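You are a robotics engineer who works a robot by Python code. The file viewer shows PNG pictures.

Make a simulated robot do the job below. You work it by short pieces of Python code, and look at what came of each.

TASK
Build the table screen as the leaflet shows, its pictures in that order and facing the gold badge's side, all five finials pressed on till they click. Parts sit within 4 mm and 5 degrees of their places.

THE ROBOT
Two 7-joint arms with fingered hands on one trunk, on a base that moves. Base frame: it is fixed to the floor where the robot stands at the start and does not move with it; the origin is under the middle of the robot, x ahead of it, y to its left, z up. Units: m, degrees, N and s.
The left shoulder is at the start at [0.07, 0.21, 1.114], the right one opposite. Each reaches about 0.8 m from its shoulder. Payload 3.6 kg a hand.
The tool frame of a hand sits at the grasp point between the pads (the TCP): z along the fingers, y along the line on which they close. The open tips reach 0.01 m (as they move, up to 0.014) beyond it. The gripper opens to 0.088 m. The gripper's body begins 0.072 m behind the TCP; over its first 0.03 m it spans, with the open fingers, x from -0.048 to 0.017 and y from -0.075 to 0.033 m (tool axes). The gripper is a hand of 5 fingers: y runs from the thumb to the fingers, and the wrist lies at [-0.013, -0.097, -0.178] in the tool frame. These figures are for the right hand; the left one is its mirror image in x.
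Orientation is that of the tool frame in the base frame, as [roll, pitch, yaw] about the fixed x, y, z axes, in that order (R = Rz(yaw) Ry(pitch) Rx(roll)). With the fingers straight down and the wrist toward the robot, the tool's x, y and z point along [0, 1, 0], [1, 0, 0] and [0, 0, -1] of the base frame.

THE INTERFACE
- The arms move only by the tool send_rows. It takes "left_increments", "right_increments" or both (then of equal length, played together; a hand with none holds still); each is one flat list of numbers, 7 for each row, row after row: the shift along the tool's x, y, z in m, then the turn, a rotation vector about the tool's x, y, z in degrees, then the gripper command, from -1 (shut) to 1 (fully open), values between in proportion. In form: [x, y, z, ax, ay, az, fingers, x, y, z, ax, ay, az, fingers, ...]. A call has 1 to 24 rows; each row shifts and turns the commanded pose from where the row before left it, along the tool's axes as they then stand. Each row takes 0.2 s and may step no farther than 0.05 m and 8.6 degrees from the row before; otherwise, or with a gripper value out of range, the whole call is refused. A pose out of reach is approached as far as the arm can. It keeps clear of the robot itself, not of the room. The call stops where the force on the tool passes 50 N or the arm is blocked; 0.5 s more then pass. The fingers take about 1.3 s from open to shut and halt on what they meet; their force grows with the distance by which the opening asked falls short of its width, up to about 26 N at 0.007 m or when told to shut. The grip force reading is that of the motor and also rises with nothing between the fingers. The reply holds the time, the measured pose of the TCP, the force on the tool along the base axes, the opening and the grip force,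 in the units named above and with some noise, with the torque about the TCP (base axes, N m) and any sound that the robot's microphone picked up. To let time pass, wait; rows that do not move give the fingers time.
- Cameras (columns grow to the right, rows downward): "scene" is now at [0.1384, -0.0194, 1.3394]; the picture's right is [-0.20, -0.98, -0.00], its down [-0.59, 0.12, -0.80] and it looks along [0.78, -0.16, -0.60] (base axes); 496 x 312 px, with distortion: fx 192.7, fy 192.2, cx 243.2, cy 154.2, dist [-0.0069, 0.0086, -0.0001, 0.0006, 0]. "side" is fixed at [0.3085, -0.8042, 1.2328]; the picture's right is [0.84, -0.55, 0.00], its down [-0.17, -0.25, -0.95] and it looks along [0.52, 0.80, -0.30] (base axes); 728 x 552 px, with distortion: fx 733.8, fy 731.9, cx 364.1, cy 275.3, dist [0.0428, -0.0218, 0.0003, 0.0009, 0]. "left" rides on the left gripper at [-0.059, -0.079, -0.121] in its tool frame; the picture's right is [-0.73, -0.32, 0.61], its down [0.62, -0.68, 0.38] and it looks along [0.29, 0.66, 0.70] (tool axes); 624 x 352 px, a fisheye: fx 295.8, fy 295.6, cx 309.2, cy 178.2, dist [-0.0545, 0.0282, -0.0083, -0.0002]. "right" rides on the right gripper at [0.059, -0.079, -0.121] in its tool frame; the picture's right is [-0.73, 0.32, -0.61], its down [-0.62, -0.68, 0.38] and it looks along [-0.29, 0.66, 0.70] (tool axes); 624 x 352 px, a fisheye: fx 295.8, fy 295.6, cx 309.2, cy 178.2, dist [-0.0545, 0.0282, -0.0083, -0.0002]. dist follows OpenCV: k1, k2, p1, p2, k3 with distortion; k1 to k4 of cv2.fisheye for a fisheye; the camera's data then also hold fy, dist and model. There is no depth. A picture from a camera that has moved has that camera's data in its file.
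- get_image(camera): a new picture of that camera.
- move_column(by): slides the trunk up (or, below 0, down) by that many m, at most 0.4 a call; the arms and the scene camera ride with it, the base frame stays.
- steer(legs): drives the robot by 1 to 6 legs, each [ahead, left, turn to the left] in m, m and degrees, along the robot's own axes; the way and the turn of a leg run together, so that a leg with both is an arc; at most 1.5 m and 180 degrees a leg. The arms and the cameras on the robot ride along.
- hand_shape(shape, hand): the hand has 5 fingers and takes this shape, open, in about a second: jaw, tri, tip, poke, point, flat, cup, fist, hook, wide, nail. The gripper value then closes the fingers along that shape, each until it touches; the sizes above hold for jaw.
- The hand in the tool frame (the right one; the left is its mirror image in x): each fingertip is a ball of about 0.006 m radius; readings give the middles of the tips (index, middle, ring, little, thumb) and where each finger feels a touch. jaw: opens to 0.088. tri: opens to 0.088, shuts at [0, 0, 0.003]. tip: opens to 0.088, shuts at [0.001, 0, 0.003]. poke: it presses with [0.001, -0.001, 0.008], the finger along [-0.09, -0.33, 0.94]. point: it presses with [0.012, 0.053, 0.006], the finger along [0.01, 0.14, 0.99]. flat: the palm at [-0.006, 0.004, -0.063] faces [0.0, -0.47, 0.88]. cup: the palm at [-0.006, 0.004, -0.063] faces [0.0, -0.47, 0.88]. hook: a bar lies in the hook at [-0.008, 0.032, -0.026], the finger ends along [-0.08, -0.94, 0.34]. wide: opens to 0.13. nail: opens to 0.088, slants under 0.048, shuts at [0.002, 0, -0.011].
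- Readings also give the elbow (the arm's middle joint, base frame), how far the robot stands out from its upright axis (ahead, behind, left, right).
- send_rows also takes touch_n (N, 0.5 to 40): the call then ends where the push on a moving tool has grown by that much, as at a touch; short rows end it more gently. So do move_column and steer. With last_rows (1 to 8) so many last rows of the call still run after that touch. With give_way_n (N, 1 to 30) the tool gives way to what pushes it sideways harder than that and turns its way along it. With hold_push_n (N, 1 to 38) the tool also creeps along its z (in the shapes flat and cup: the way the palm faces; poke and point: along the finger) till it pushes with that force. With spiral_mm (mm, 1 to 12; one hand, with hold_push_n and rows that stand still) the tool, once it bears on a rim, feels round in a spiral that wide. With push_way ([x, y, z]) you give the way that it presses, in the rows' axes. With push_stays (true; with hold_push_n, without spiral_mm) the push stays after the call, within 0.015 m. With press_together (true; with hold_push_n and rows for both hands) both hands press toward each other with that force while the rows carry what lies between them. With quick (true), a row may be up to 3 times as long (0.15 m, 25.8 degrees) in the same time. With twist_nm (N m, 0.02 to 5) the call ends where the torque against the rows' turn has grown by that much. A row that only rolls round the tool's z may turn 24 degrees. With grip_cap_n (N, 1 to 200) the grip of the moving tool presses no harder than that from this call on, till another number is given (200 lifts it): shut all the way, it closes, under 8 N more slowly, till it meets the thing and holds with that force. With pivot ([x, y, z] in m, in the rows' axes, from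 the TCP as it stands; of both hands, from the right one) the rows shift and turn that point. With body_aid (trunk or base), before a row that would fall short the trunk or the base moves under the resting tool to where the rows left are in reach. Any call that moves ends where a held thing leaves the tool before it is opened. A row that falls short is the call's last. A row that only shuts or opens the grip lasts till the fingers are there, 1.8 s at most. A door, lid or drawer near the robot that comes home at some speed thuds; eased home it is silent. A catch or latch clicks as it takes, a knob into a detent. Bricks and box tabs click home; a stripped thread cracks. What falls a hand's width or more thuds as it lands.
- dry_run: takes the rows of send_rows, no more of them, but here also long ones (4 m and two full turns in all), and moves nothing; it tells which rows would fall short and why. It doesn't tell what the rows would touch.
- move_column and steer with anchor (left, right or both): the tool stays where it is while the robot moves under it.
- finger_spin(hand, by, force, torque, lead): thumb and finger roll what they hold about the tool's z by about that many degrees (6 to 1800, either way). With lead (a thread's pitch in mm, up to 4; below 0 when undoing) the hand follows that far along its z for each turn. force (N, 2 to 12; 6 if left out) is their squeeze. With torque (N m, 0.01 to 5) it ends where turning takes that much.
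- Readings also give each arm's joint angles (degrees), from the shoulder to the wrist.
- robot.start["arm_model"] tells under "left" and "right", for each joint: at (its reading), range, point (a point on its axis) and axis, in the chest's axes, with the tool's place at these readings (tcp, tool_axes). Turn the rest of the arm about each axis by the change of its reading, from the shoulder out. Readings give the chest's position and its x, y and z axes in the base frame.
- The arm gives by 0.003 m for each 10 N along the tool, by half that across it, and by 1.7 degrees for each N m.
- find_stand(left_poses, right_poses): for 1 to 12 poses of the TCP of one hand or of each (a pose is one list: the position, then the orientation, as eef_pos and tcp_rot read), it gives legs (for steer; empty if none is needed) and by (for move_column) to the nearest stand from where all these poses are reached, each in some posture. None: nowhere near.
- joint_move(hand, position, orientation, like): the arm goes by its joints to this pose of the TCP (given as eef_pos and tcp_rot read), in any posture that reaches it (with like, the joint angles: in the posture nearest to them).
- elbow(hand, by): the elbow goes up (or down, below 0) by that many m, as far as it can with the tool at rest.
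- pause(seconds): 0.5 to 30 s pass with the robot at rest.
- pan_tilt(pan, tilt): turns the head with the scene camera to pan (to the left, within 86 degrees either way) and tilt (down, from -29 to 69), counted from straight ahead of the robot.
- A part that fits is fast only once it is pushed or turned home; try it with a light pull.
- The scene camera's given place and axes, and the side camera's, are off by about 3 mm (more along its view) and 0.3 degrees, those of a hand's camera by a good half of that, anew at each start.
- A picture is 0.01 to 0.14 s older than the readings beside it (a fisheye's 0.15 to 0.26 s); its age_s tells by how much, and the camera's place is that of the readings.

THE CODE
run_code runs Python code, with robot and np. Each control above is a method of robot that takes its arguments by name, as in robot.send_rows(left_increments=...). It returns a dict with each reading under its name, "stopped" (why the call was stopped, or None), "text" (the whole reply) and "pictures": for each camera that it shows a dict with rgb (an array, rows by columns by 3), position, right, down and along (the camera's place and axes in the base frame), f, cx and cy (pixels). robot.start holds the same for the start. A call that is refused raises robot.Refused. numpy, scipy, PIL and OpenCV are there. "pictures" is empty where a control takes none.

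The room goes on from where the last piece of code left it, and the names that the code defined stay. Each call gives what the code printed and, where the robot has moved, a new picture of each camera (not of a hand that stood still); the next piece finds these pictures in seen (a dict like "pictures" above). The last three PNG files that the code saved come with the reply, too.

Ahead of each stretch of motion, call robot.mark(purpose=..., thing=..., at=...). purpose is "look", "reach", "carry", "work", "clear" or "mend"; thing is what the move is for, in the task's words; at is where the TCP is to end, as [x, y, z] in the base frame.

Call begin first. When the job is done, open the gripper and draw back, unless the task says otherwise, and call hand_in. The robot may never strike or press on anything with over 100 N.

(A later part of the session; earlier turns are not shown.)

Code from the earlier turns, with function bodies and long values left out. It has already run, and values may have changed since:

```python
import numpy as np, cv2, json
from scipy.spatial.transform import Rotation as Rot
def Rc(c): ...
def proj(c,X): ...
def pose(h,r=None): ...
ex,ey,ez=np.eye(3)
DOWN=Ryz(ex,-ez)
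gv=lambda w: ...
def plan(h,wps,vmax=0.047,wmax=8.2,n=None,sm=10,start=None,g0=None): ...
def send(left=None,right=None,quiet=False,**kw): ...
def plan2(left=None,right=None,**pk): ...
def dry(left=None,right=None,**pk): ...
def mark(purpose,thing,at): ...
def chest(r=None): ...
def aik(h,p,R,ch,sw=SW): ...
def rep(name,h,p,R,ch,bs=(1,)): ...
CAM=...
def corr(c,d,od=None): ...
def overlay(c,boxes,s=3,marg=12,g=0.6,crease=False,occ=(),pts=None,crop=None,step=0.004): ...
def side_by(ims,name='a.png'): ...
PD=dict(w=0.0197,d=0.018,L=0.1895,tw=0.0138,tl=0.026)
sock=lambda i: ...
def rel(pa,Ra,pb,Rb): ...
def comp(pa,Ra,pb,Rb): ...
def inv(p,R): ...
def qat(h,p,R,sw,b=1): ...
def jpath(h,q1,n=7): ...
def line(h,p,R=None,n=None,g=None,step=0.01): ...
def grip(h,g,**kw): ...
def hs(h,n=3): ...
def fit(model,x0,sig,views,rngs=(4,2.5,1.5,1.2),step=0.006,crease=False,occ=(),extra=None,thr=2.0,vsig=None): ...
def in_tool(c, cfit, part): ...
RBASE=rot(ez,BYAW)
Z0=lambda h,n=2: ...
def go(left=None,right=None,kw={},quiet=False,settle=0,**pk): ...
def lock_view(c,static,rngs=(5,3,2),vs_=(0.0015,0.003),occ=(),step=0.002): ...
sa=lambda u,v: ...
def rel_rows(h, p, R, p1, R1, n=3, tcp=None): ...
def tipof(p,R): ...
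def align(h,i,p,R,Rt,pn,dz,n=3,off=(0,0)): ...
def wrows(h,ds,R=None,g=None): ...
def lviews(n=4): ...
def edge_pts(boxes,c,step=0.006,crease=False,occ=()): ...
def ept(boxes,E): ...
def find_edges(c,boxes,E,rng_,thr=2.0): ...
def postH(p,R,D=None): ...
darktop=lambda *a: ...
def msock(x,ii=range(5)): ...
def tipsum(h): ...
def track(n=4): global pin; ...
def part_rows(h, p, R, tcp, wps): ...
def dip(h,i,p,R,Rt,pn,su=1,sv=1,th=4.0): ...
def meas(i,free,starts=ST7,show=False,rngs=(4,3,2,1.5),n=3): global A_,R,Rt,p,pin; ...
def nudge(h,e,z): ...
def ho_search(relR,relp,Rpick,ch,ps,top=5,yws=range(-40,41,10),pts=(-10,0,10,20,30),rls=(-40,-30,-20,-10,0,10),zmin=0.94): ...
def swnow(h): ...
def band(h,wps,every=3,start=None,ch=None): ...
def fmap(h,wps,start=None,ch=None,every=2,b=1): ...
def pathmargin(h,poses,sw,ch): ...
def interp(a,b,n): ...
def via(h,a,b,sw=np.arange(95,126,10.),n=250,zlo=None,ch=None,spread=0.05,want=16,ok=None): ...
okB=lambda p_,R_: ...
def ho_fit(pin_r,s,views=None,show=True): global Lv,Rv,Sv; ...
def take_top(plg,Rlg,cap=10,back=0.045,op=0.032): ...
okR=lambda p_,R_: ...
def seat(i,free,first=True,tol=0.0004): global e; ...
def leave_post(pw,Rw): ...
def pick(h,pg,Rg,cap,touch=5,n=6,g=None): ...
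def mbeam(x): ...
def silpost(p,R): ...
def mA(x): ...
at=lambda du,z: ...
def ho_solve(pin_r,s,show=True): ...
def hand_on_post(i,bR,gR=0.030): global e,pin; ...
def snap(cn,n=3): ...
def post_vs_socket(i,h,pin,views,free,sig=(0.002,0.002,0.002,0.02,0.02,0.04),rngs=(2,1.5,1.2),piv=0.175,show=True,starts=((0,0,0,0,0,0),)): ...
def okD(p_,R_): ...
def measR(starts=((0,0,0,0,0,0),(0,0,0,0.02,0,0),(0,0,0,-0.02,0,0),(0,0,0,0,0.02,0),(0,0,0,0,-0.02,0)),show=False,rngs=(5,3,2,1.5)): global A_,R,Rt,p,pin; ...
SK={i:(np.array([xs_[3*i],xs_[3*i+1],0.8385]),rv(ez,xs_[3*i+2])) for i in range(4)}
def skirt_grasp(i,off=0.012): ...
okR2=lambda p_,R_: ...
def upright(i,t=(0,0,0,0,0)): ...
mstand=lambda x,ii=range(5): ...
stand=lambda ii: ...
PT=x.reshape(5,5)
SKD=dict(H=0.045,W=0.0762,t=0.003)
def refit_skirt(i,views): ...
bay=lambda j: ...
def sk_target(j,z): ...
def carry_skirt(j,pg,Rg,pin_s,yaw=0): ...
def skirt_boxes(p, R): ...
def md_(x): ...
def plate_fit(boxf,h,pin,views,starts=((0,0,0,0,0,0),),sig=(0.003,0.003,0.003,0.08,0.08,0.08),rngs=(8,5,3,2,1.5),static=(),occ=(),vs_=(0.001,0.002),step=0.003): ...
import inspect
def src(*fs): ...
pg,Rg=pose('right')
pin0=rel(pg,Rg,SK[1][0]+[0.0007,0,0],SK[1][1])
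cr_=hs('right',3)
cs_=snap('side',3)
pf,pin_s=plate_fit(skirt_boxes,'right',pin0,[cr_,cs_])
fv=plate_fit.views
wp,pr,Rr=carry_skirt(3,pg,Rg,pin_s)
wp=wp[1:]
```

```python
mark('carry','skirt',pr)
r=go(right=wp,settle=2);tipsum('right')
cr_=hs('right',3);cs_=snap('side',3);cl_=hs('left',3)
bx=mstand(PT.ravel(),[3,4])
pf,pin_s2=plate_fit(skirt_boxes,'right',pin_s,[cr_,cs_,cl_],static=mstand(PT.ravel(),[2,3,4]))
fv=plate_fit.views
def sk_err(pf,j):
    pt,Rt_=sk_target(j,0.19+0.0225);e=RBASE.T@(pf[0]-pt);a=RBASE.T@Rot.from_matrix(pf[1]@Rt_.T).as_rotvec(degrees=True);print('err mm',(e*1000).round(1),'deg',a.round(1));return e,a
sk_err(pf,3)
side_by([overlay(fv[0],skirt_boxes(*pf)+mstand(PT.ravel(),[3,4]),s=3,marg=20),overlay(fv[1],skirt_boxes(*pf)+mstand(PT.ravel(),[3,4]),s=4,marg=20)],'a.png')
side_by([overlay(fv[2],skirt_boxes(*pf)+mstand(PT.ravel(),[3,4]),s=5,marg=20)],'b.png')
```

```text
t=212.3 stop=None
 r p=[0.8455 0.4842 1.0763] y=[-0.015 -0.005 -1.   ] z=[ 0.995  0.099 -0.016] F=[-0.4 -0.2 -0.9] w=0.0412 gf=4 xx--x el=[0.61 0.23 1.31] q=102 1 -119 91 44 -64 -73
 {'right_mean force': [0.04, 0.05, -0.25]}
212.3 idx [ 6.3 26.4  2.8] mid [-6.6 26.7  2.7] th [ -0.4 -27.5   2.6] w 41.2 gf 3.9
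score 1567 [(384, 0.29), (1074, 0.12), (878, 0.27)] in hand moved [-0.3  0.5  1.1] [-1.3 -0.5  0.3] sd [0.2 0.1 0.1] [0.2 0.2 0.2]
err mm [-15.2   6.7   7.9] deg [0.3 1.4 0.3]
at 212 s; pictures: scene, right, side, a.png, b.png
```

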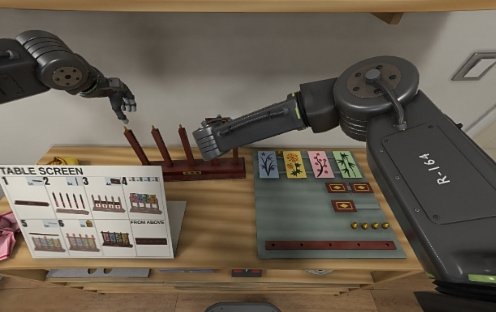

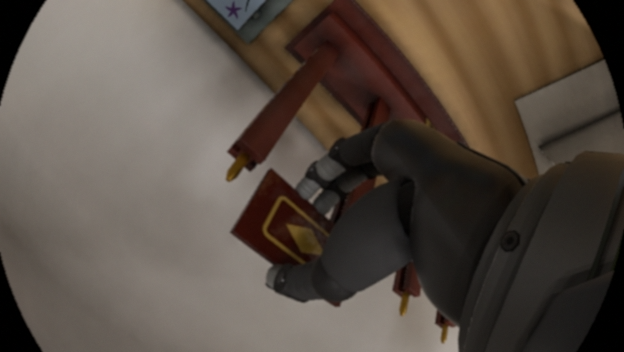

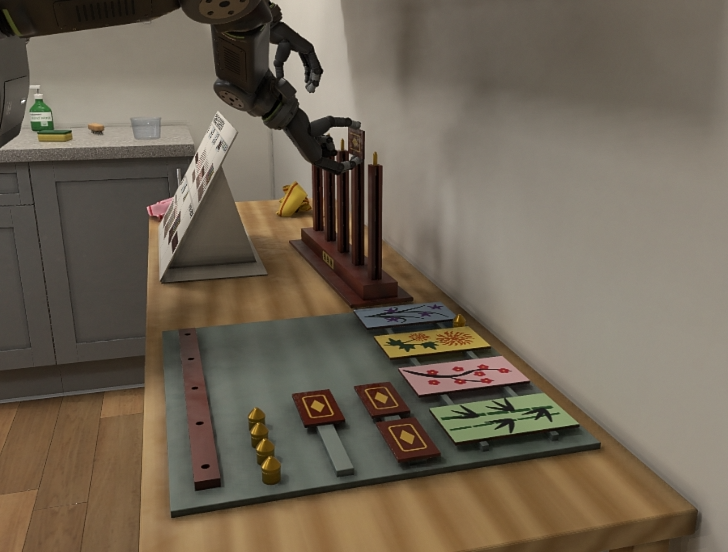

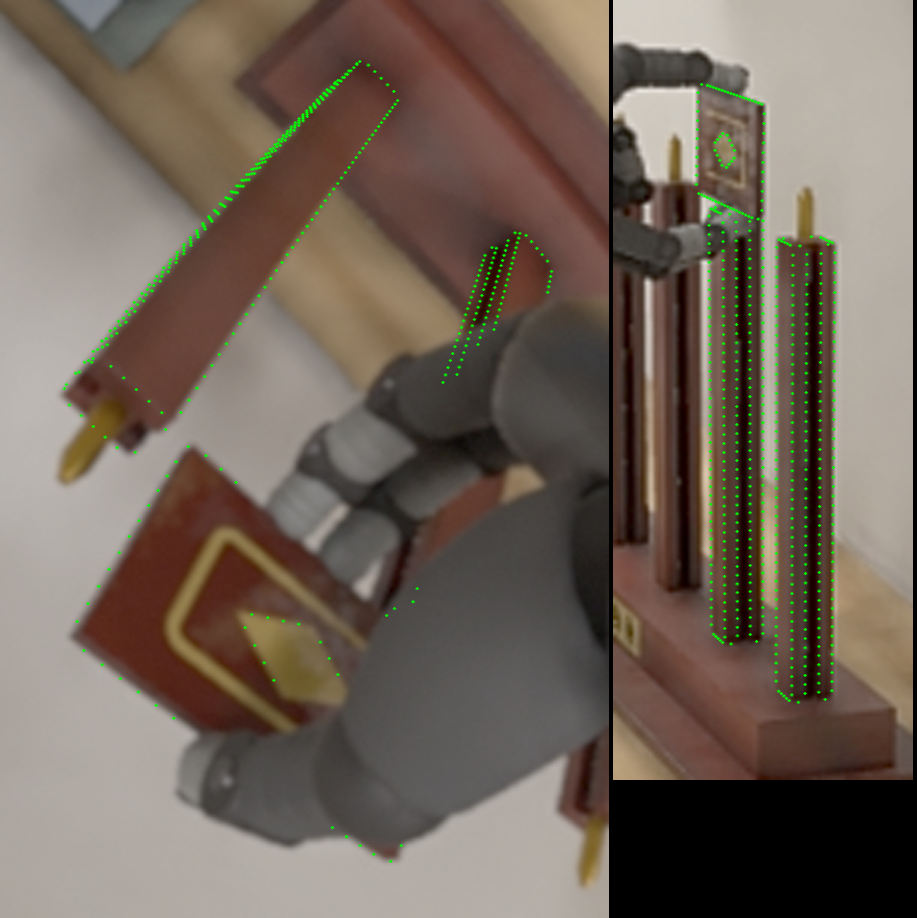

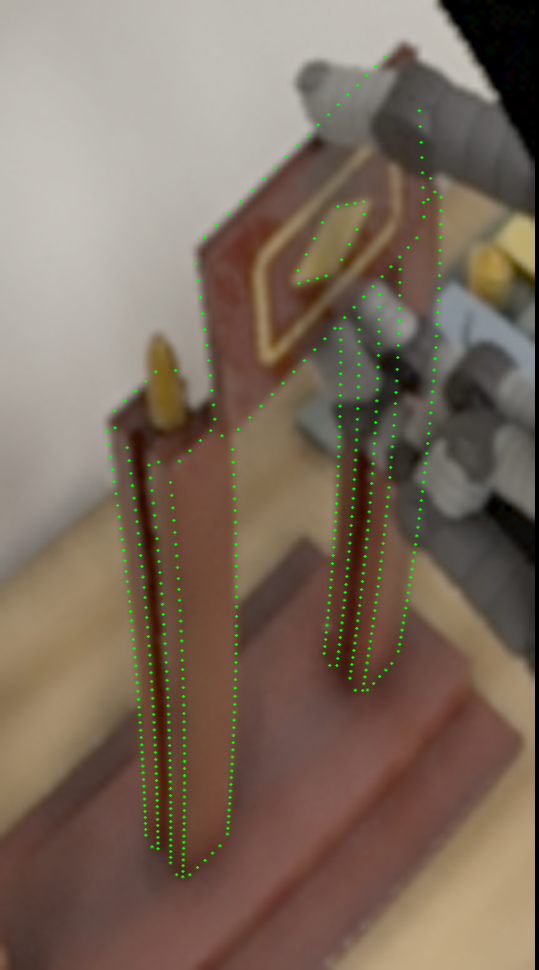

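```python
pk=comp(*pose('right'),*pin_s);print('kin');sk_err(pk,3)
print('dv',fit.dv*1000)
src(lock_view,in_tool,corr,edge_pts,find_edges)
side_by([overlay(cr_,skirt_boxes(*pk)+mstand(PT.ravel(),[1,2,3,4]),s=3,marg=20),overlay(cs_,skirt_boxes(*pk)+mstand(PT.ravel(),[3,4]),s=5,marg=20)],'a.png')
side_by([overlay(cl_,skirt_boxes(*pk)+mstand(PT.ravel(),[2,3,4]),s=4,marg=20)],'b.png')
```

```text
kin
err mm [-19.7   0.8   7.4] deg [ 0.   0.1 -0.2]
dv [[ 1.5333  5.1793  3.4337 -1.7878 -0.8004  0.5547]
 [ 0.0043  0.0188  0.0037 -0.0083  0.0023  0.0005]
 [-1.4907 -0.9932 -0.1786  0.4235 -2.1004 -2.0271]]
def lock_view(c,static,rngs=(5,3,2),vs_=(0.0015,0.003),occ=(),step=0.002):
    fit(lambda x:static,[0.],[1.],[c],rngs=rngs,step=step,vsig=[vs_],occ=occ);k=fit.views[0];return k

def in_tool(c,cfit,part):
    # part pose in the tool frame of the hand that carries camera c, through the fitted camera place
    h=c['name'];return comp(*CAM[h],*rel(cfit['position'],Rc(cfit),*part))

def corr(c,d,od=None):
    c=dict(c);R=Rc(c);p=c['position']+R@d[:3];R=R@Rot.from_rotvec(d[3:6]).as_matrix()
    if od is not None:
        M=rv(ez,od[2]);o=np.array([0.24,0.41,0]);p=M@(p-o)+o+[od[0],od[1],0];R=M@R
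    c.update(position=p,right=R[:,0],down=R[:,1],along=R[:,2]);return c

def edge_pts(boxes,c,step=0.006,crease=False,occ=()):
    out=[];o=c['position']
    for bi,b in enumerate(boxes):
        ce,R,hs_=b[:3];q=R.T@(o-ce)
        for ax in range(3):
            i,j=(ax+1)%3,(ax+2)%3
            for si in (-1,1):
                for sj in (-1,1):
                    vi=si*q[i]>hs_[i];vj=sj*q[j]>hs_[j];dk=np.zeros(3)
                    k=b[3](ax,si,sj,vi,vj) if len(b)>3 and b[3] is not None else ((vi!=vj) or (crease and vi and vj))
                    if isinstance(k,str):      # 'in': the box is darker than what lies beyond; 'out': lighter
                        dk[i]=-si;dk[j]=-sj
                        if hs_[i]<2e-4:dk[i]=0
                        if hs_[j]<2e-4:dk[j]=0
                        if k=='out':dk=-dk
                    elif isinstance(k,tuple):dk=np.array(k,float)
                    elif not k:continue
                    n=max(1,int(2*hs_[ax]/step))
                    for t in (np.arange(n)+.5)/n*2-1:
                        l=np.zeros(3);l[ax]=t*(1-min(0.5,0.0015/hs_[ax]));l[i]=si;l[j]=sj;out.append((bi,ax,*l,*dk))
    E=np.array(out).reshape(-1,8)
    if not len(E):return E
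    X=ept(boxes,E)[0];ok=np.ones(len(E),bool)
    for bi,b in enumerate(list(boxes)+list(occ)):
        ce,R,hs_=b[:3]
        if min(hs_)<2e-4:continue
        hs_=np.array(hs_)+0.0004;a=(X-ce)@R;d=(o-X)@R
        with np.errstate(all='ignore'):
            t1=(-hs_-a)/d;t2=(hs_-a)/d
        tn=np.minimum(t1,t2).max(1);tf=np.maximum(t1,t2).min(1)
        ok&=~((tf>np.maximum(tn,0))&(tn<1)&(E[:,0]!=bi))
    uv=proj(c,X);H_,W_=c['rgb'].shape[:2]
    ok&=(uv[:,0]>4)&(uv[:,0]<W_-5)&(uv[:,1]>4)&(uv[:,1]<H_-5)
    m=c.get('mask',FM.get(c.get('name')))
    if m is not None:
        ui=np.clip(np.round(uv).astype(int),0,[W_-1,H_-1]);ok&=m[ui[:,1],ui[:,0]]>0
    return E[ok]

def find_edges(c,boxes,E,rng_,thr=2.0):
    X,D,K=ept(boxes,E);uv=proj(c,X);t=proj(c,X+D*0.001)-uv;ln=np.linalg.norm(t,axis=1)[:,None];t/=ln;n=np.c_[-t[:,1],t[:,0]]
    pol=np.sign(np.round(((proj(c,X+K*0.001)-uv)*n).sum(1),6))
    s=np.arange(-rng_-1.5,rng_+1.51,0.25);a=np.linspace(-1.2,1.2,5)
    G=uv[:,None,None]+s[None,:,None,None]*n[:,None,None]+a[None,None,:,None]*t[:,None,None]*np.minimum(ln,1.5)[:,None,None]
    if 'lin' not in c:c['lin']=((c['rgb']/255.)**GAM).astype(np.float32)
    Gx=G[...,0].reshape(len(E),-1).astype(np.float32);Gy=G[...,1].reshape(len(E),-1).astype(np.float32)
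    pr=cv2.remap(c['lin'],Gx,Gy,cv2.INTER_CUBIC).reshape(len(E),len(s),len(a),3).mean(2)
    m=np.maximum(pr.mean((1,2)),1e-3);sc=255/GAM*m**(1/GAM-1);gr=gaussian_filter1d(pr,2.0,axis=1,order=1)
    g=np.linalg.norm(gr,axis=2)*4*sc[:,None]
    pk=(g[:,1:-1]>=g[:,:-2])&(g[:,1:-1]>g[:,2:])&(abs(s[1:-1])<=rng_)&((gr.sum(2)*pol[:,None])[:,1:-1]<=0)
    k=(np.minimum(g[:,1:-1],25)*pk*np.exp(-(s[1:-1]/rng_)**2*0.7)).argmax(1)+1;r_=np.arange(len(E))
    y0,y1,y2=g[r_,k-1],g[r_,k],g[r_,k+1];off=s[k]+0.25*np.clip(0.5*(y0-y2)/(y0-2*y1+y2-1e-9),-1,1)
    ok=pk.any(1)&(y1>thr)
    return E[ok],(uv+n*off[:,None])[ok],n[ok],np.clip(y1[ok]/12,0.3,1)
at 212 s; pictures: a.png, b.png
```

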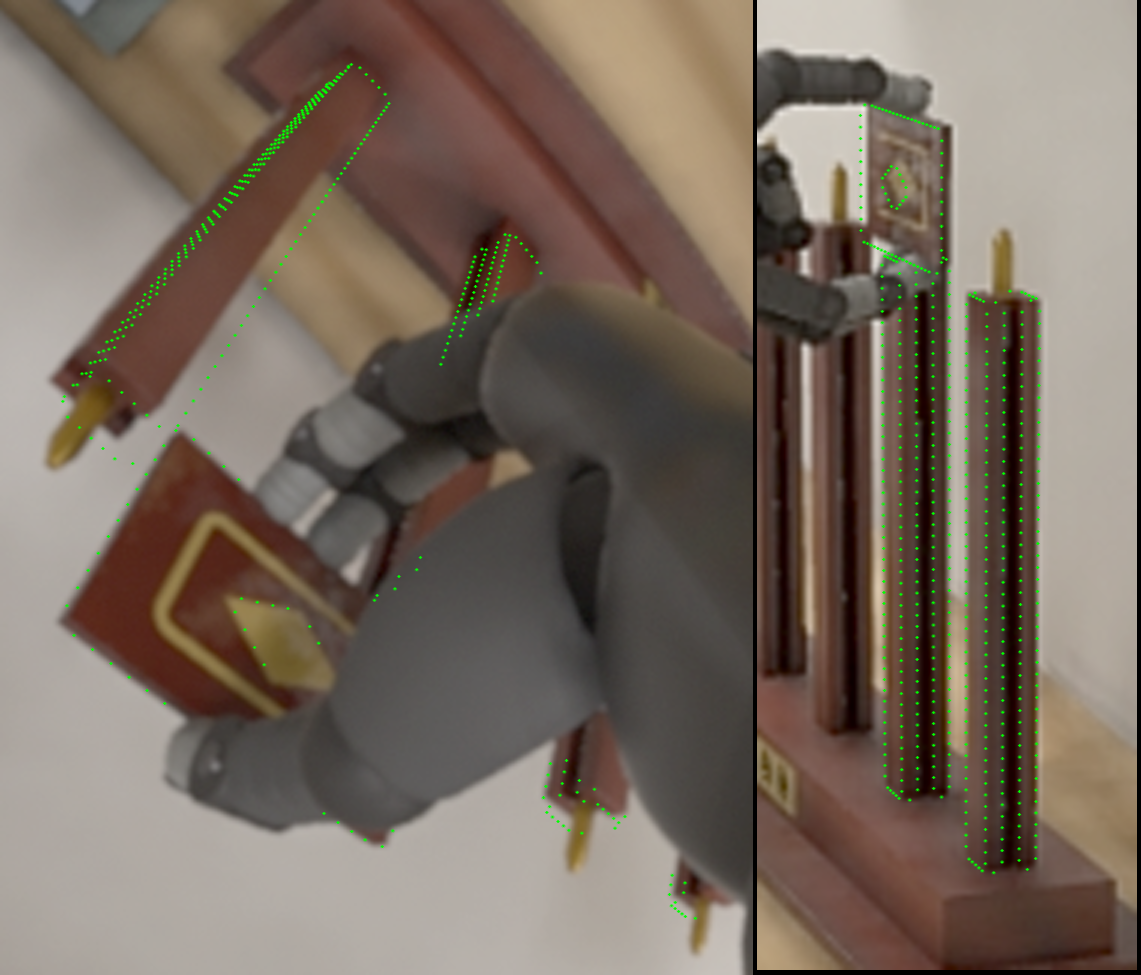

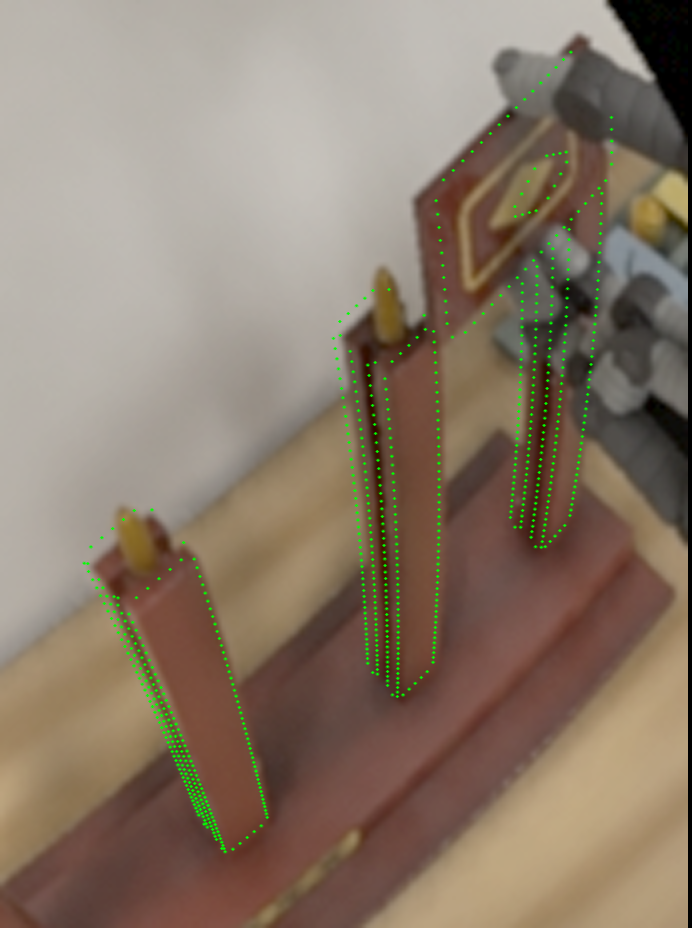

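```python
OFF={'left':np.zeros(3),'right':np.array([0.0042,0.0062,0.0])}
def hso(h,n=3):
    c=hs(h,n);c['raw']=c['position'].copy();c['position']=c['position']+OFF[h];return c
def pins(ii,x=None):
    x=PT.ravel() if x is None else x
    out=[]
    for i in ii:
        p,R=upright(i,x[5*i:5*i+5]);out.append((p+R[:,2]*(PD['L']+0.009),R,np.array([0.0026,0.0026,0.009]),lambda *a:False))
    return out
def meas(boxf,h,pin,ii,cams=('side','left','right'),show=True,occ=(),extra=(),rngs=(5,3,2,1.5),vs_=(0.002,0.003),sig=(0.002,0.002,0.002,0.04,0.04,0.04),s=(3,5,4),views=None):
    views=views or [hso(h)]+[snap('side',3) if c=='side' else hso(c) for c in cams if c!=h]
    st=mstand(PT.ravel(),ii)+list(extra)
    pf,pn=plate_fit(boxf,h,pin,views,static=st,rngs=rngs,vs_=vs_,occ=list(occ)+pins(ii),sig=sig)
    fv=plate_fit.views
    for c,k in zip(views,fv):
        if c['name'] in OFF:
            o=comp(k['position'],Rc(k),*inv(*CAM[c['name']]))[0]-comp(c['raw'],Rc(c),*inv(*CAM[c['name']]))[0]
            print('  off',c['name'],(o*1000).round(1));OFF[c['name']]=o
    meas.views=views
    if show: side_by([overlay(k,boxf(*pf)+st,s=s_,marg=0,step=0.005,crop=cropof(k,boxf(*pf)[0],40 if k['name']!='side' else 25)) for k,s_ in zip(fv,s)],'a.png')
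    return pf,pn
def cropof(c,b,m):
    X=np.array([b[0]+b[1]@(b[2]*[i,j,k]) for i in (-1,1) for j in (-1,1) for k in (-1,1)]);uv=proj(c,X);H_,W_=c['rgb'].shape[:2]
    x0,y0=np.clip(uv.min(0)-m,0,[W_-20,H_-20]).astype(int);x1,y1=np.clip(uv.max(0)+m,20,[W_,H_]).astype(int);return x0,y0,x1,y1
pf,pin_s=meas(skirt_boxes,'right',pin_s,[1,2,3,4]);sk_err(pf,3)
print(PD,SKD)
```

```text
score 1861 [(401, 0.28), (1367, 0.12), (1164, 0.34)] in hand moved [-0.2  0.2  0.7] [-1.  -0.4  0.3] sd [0.2 0.1 0.1] [0.2 0.2 0.2]
  off right [3.6 6.  0.7]
  off left [2.1 0.7 0.9]
err mm [-15.2   6.8   8. ] deg [0.2 1.2 0.2]
{'w': 0.02, 'd': 0.0177, 'L': 0.19, 'tw': 0.0136, 'tl': 0.026, 'g': 0.006, 'gd': 0.005, 'pl': 0.024} {'H': 0.045, 'W': 0.0762, 't': 0.003, 'da': np.float64(0.007978626588274083), 'db': np.float64(0.015336592496344737)}
at 212 s; pictures: a.png
```

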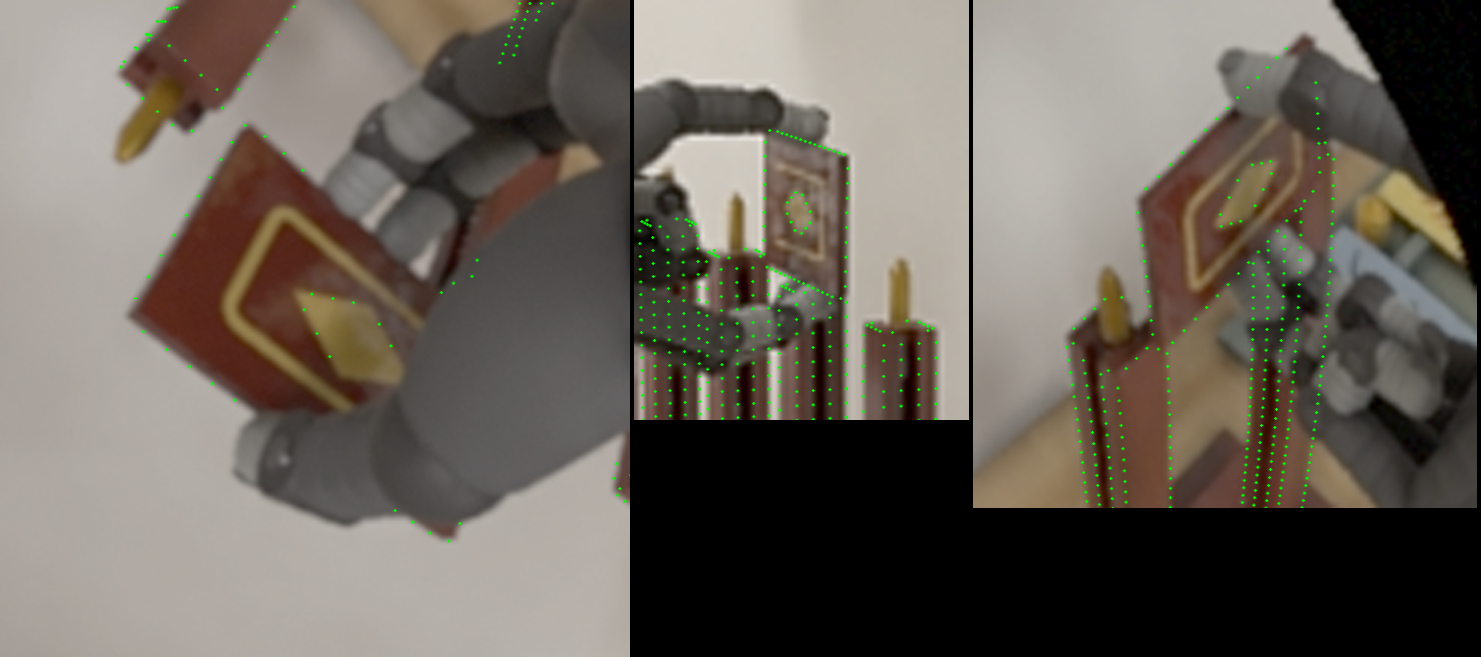

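```python
def ptop(i): 
    p,R=upright(i,PT[i]);return p+R[:,2]*PD['L']
def bay_top(j): return (ptop(j)+ptop(j+1))/2
def aim_err(pf,j,H,up=-1):
    # error of the middle of the lower edge against the bay's mouth, and of the attitude
    pb=pf[0]-up*pf[1][:,0]*H/2;Rt_=RBASE@np.stack([up*ez,up*ey,-ex],1)
    e=RBASE.T@(pb-bay_top(j));a=RBASE.T@Rot.from_matrix(pf[1]@Rt_.T).as_rotvec(degrees=True);print('lower edge err mm',(e*1000).round(1),'deg',a.round(1));return pb,Rt_
pb,Rt_=aim_err(pf,3,0.045);print([(RBASE.T@(ptop(i)-sock(i))*1000).round(1) for i in range(5)])
tcp=pose('right');tg=bay_top(3)
rows=part_rows('right',pb,pf[1],tcp,[(tg+RBASE@[-0.011,0,0.007],Rt_,2),(tg+RBASE@[0,0,0.004],Rt_,3)])
mark('carry','skirt',tcp[0]+tg-pb)
r=send(right=rows+Z0('right',3))
pf,pin_s=meas(skirt_boxes,'right',pin_s,[1,2,3,4]);pb,Rt_=aim_err(pf,3,0.045)
```

```text
lower edge err mm [-15.5   7.2   8. ] deg [0.2 1.2 0.2]
[array([ -0.8,   0.5, 190. ]), array([ -0. ,   0.3, 190. ]), array([  0.1,  -0.4, 190. ]), array([ -0.2,  -0.1, 190. ]), array([ -0.1,  -0.5, 190. ])]
t=213.9 stop=None
 r p=[0.8608 0.4769 1.073 ] y=[ 0.004 -0.005 -1.   ] z=[0.995 0.099 0.003] F=[-0.1 -0.3  0. ] w=0.0412 gf=4 xx--x el=[0.61 0.22 1.29] q=99 3 -117 89 40 -64 -76
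 {'right_mean force': [-0.01, 0.16, -0.35]}
score 1824 [(339, 0.28), (1339, 0.12), (1179, 0.33)] in hand moved [-0.4  0.4  0.8] [-0.3 -0.3  0.3] sd [0.2 0.1 0.1] [0.2 0.3 0.2]
  off right [2.7 4.7 1.5]
  off left [2.1 0.6 0.8]
lower edge err mm [-0.4 -1.6  5. ] deg [0.4 0.3 0.5]
at 214 s; pictures: scene, right, side, a.png
```

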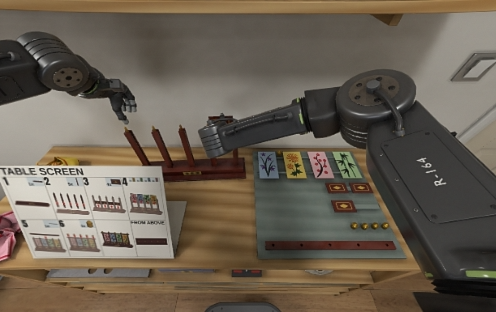

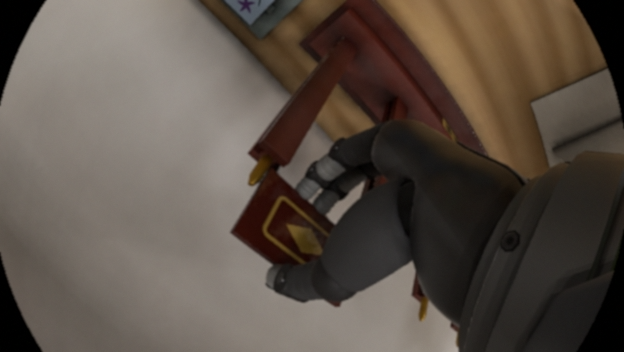

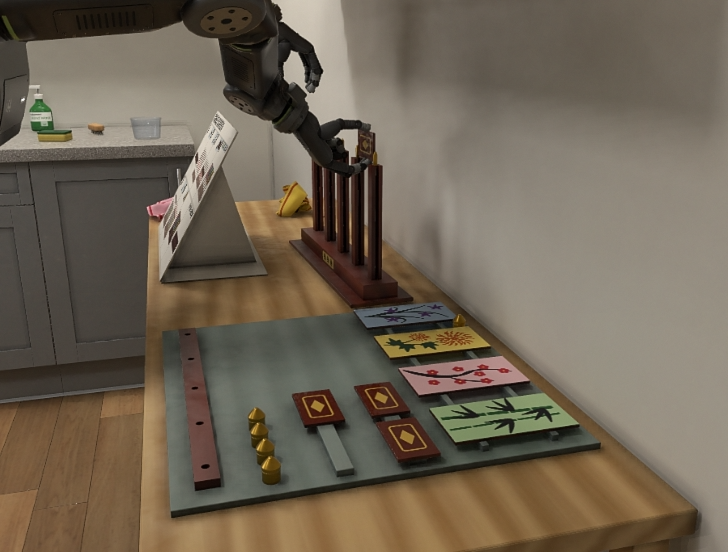

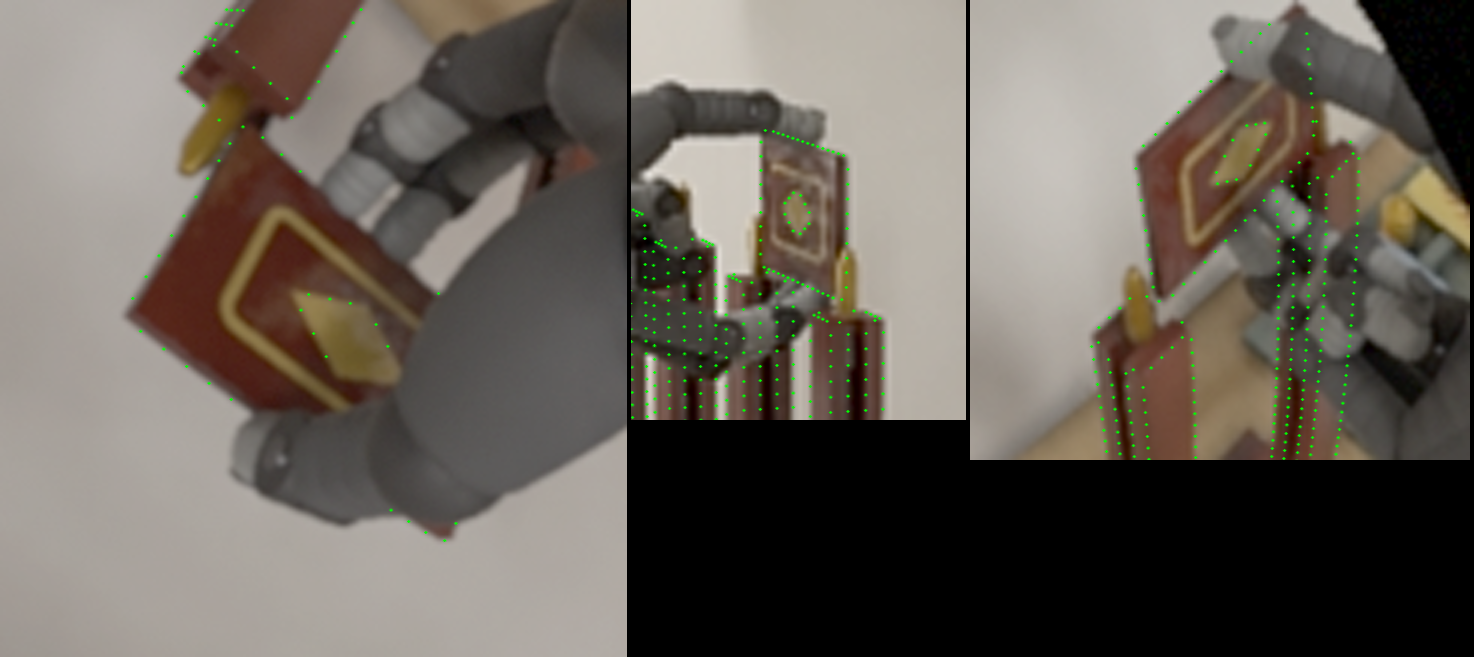

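```python
def enter(h,pb,R,Rt_,j,z1=0.0025):
    tcp=pose(h);tg=bay_top(j)
    return part_rows(h,pb,R,tcp,[(tg+RBASE@[0,0,z1],Rt_,1)])
r=send(right=enter('right',pb,pf[1],Rt_,3)+Z0('right',2),quiet=True)
pf,pin_s=meas(skirt_boxes,'right',pin_s,[1,2,3,4],show=False);pb,Rt_=aim_err(pf,3,0.045)
e=RBASE.T@(pb-bay_top(3))
if abs(e[0])<0.0008 and abs(e[1])<0.0007:
    r=send(right=wrows('right',[RBASE@[-e[0],-e[1],-0.001]]+[[0,0,-0.004]]*3)+Z0('right',2),touch_n=2.0);tipsum('right')
    pf,pin_s=meas(skirt_boxes,'right',pin_s,[1,2,3,4]);pb,Rt_=aim_err(pf,3,0.045)
```

```text
score 1800 [(331, 0.31), (1338, 0.13), (1182, 0.34)] in hand moved [ 0.1 -0.1 -0.2] [-0.   0.3 -0.2] sd [0.2 0.1 0.1] [0.2 0.2 0.2]
  off right [1.6 3.9 3.1]
  off left [2.2 0.5 0.8]
lower edge err mm [ 0.4 -1.   2.6] deg [-0.4 -0.1 -0.4]
at 215 s; pictures: scene, side
```

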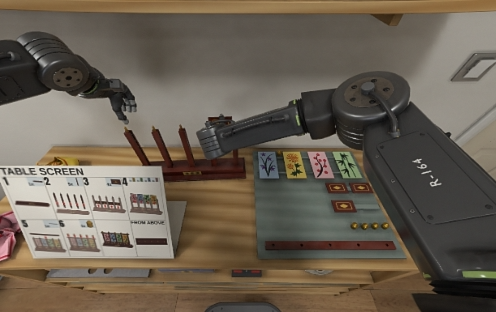

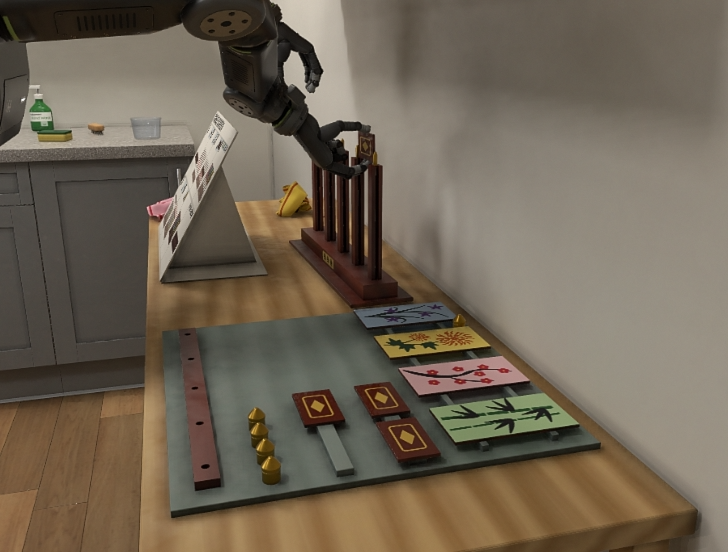

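```python
r=send(right=wrows('right',[RBASE@[-e[0],-e[1]+0.0002,-0.0003],[0,0,-0.001]]+[[0,0,-0.004]]*3)+Z0('right',2),touch_n=2.0);tipsum('right')
pf,pin_s=meas(skirt_boxes,'right',pin_s,[1,2,3,4]);pb,Rt_=aim_err(pf,3,0.045)
```

```text
t=216.2 stop=None
 r p=[0.8622 0.4805 1.0568] y=[ 0.012 -0.015 -1.   ] z=[0.996 0.091 0.01 ] F=[ 0.9 -0.1 -0.3] w=0.0412 gf=4 xx--x el=[0.61 0.22 1.28] q=97 1 -118 87 38 -65 -75
 {'right_mean force': [-0.07, 0.26, -0.17]}
216.2 idx [ 6.3 26.4  2.8] mid [-6.6 26.7  2.7] th [ -0.4 -27.5   2.6] w 41.2 gf 4.3
score 1681 [(342, 0.28), (1302, 0.14), (1154, 0.41)] in hand moved [ 0.2 -0.3 -0.5] [ 0.1 -0.2  0.1] sd [0.2 0.1 0.2] [0.3 0.3 0.2]
  off right [1.9 5.1 1.4]
  off left [ 1.3 -0.1  0.9]
lower edge err mm [ -0.1   1.7 -10.9] deg [-0.3 -0.1 -0.1]
at 216 s; pictures: scene, right, side, a.png
```

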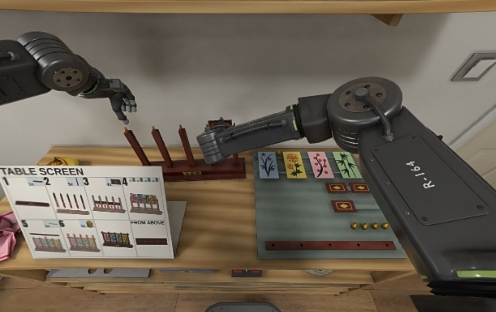

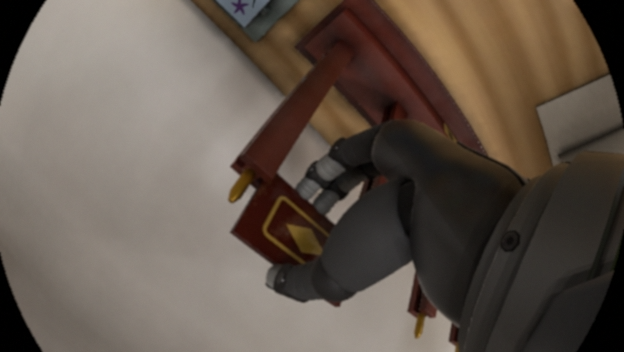

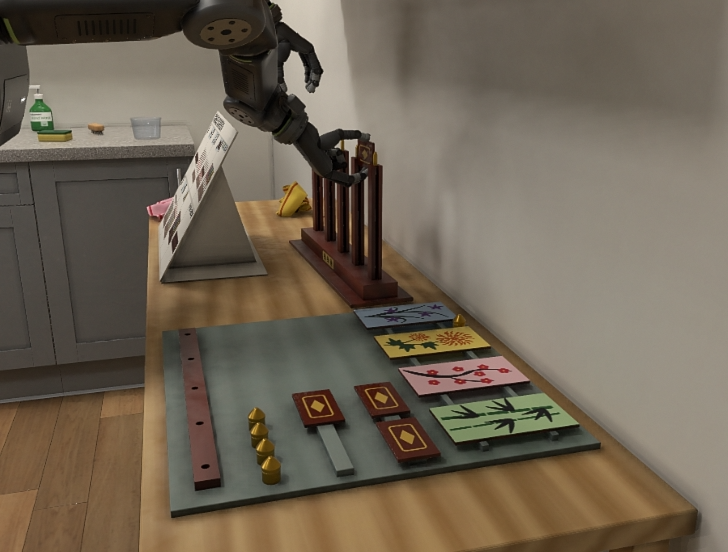

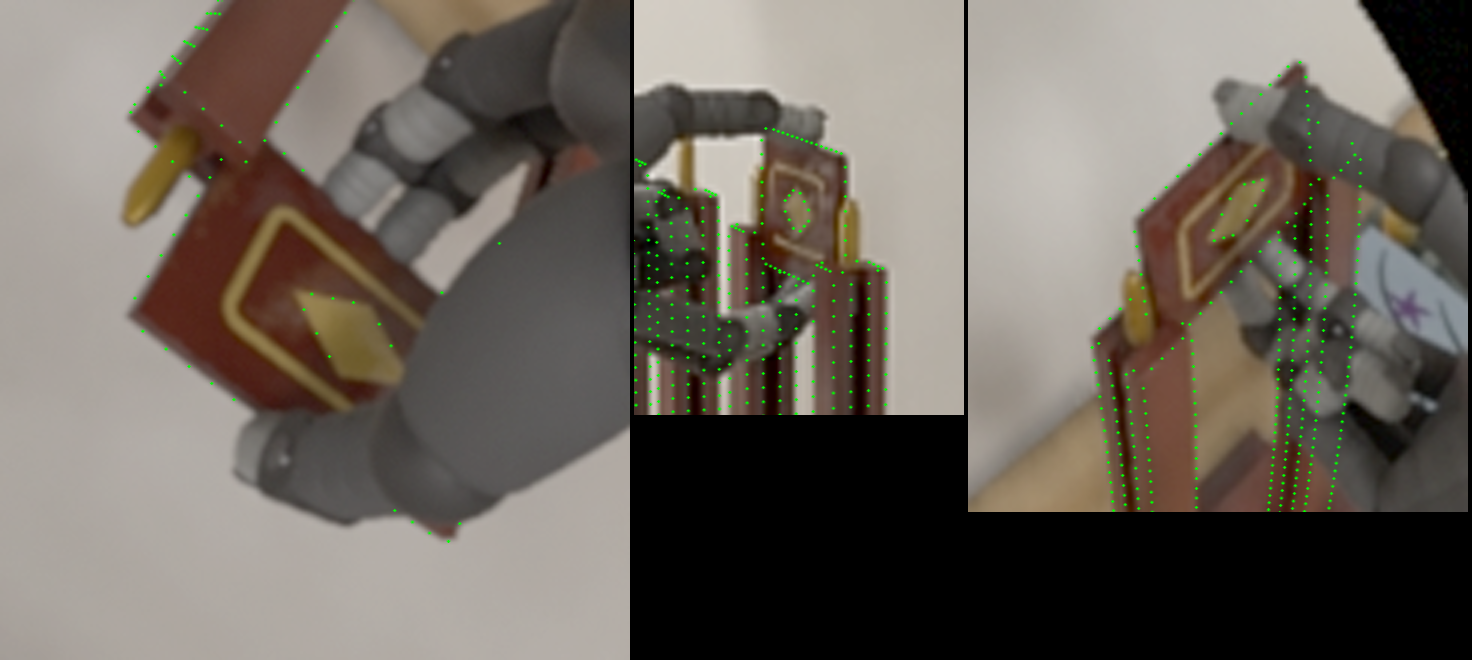

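```python
e=RBASE.T@(pb-bay_top(3));mark('carry','skirt',pose('right')[0]+[0,0,-0.155])
r=send(right=wrows('right',[RBASE@[0,-0.0012,-0.008],[0,0,-0.016],[0,0,-0.022],[0,0,-0.022],[0,0,-0.014]])+Z0('right',2));tipsum('right')
pf,pin_s=meas(skirt_boxes,'right',pin_s,[1,2,3,4]);pb,Rt_=aim_err(pf,3,0.045)
```

```text
t=217.7 stop=None
 r p=[0.8637 0.4788 0.9748] y=[ 0.014 -0.016 -1.   ] z=[0.996 0.093 0.012] F=[-0.1 -0.   0.3] w=0.0412 gf=4 xx--x el=[0.61 0.23 1.21] q=84 0 -118 79 27 -63 -74
 {'right_mean force': [0.68, 0.18, 0.22]}
217.7 idx [ 6.3 26.4  2.8] mid [-6.6 26.7  2.7] th [ -0.4 -27.5   2.6] w 41.2 gf 4.0
score 1563 [(407, 0.22), (1192, 0.23), (1118, 0.37)] in hand moved [-0.6  1.1  1.5] [-1.   0.9 -1.6] sd [0.2 0.3 0.2] [0.5 0.4 0.4]
  off right [0.2 4.5 2.4]
  off left [2.5 0.8 1.3]
lower edge err mm [  0.9  -0.6 -93. ] deg [-1.9  0.7 -1.3]
at 218 s; pictures: scene, right, side, a.png
```

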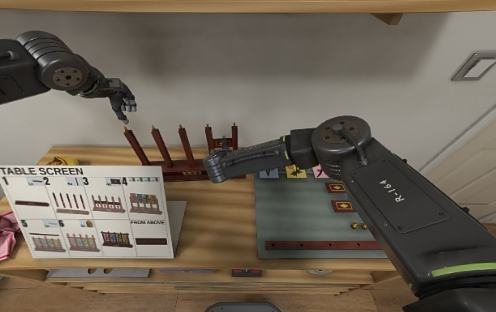

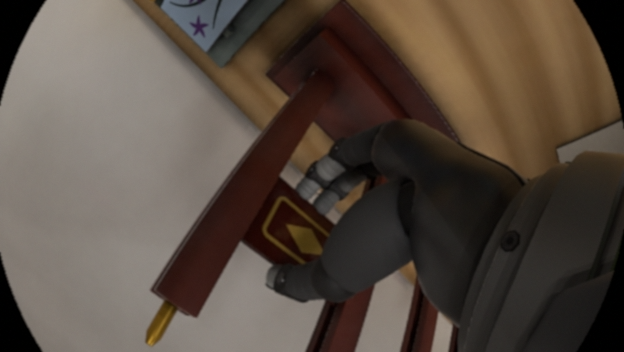

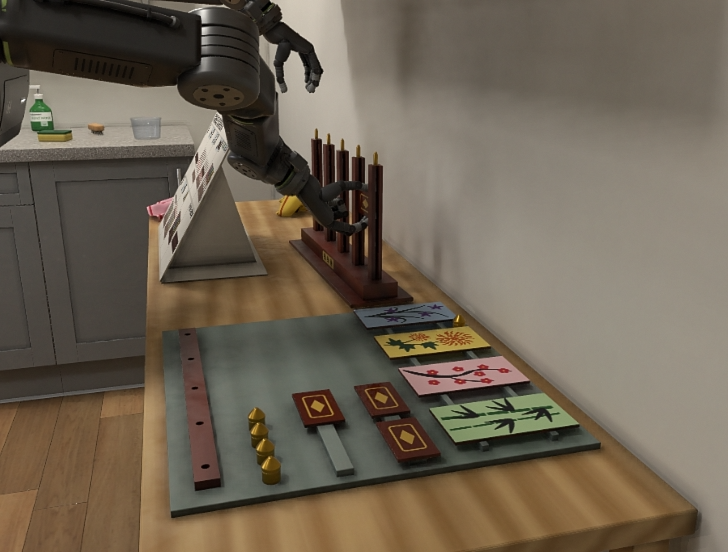

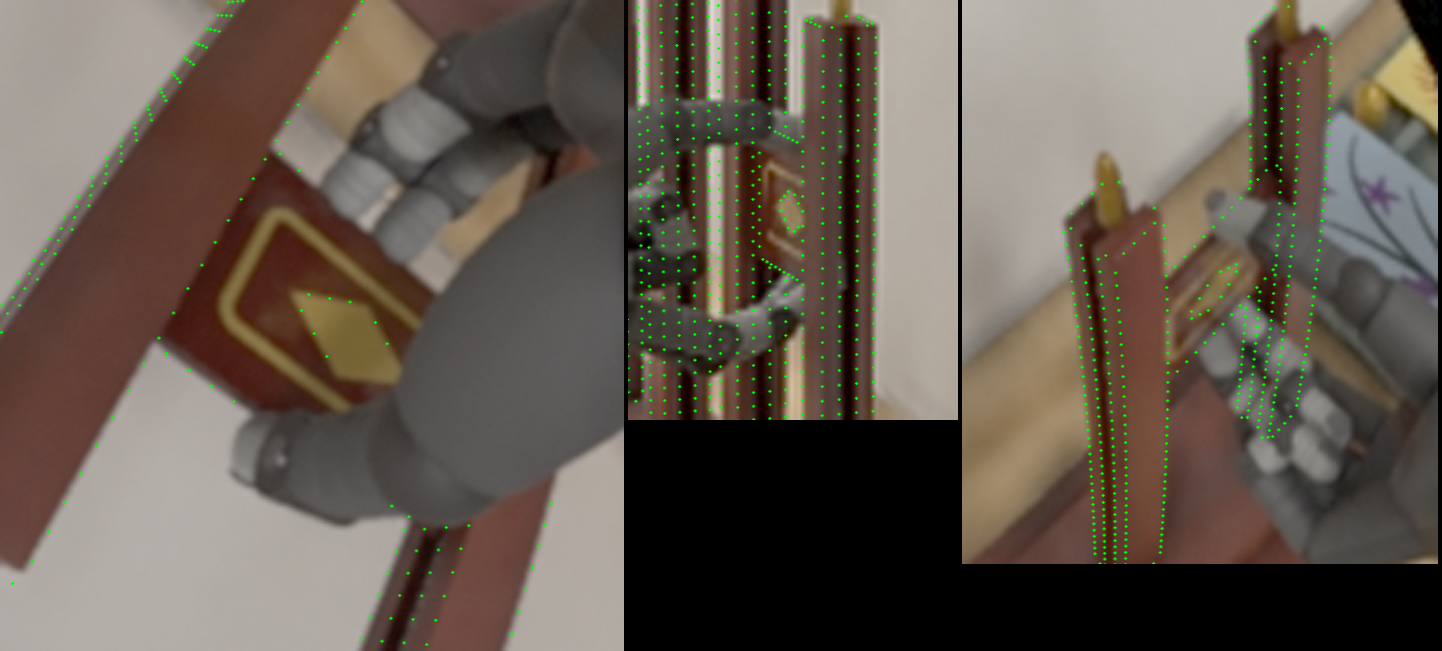

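```python
r=send(right=wrows('right',[RBASE@[-0.0007,0.0003,-0.012],[0,0,-0.02],[0,0,-0.016],[0,0,-0.008],[0,0,-0.002]]));tipsum('right')
p_,R_=pose('right')
mark('clear','skirt',p_+RBASE@[-0.05,0,0.01])
r=grip('right',gv(0.054));tipsum('right')
r=send(right=wrows('right',[RBASE@[-0.004,0,0],RBASE@[-0.008,0,0],RBASE@[-0.012,0,0.001],RBASE@[-0.014,0,0.004],RBASE@[-0.010,0,0.006]])+Z0('right',2));print(r['text'][-300:])
cs_=snap('side',3);cr_=hso('right');cl_=hso('left')
pk=sk_target(3,0.0225)
side_by([overlay(cr_,skirt_boxes(*pk),s=3,marg=50),overlay(cs_,skirt_boxes(*pk),s=5,marg=40),overlay(cl_,skirt_boxes(*pk),s=5,marg=40)],'a.png')
```

```text
t=219.1 stop=None
 r p=[0.8609 0.4784 0.9176] y=[ 0.014 -0.016 -1.   ] z=[0.996 0.089 0.012] F=[ 0.3  0.1 -0.1] w=0.0413 gf=4 xx--x el=[0.6  0.24 1.16] q=74 -1 -117 71 20 -60 -74
219.1 idx [ 6.3 26.4  2.8] mid [-6.6 26.7  2.7] th [ -0.4 -27.5   2.6] w 41.3 gf 3.7
t=220.6 stop=None
 r p=[0.8608 0.4786 0.9175] y=[ 0.012 -0.016 -1.   ] z=[0.996 0.089 0.01 ] F=[-0.6 -0.6  0.2] w=0.0540 gf=0  el=[0.6  0.24 1.16] q=74 -1 -117 71 20 -60 -74
 {'right_mean force': [0.17, -0.16, -0.06]}
220.6 idx [ 7.2 32.9  3.3] mid [-6.7 33.   3.7] th [ -0.7 -34.3   2.8] w 54.0 gf 0.0
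t=222.1 stop=None
 r p=[0.8129 0.4763 0.9282] y=[ 0.012 -0.015 -1.   ] z=[0.995 0.094 0.01 ] F=[ 0.3  0.5 -0.6] w=0.0540 gf=0  el=[0.6  0.22 1.16] q=76 2 -117 84 18 -70 -70
 {'right_mean force': [-0.79, -0.51, 0.61]}
avel left (down, up): [-0.794, 0.146]
robot x, y, heading: [0.3484, 0.3221, -17.4]
stands out: [0.618, 0.267, 0.545, 0.274]
chest position: [0.3526, 0.3248, 1.2584]
chest axes: [[0.9545, -0.2982, -0.0029], [0.2982, 0.9545, -0.0015], [0.0032, 0.0005, 1.0]]
head pan, tilt: [-0.1, 48.0]
stops so far: 1
at 222 s; pictures: scene, right, side, a.png
```

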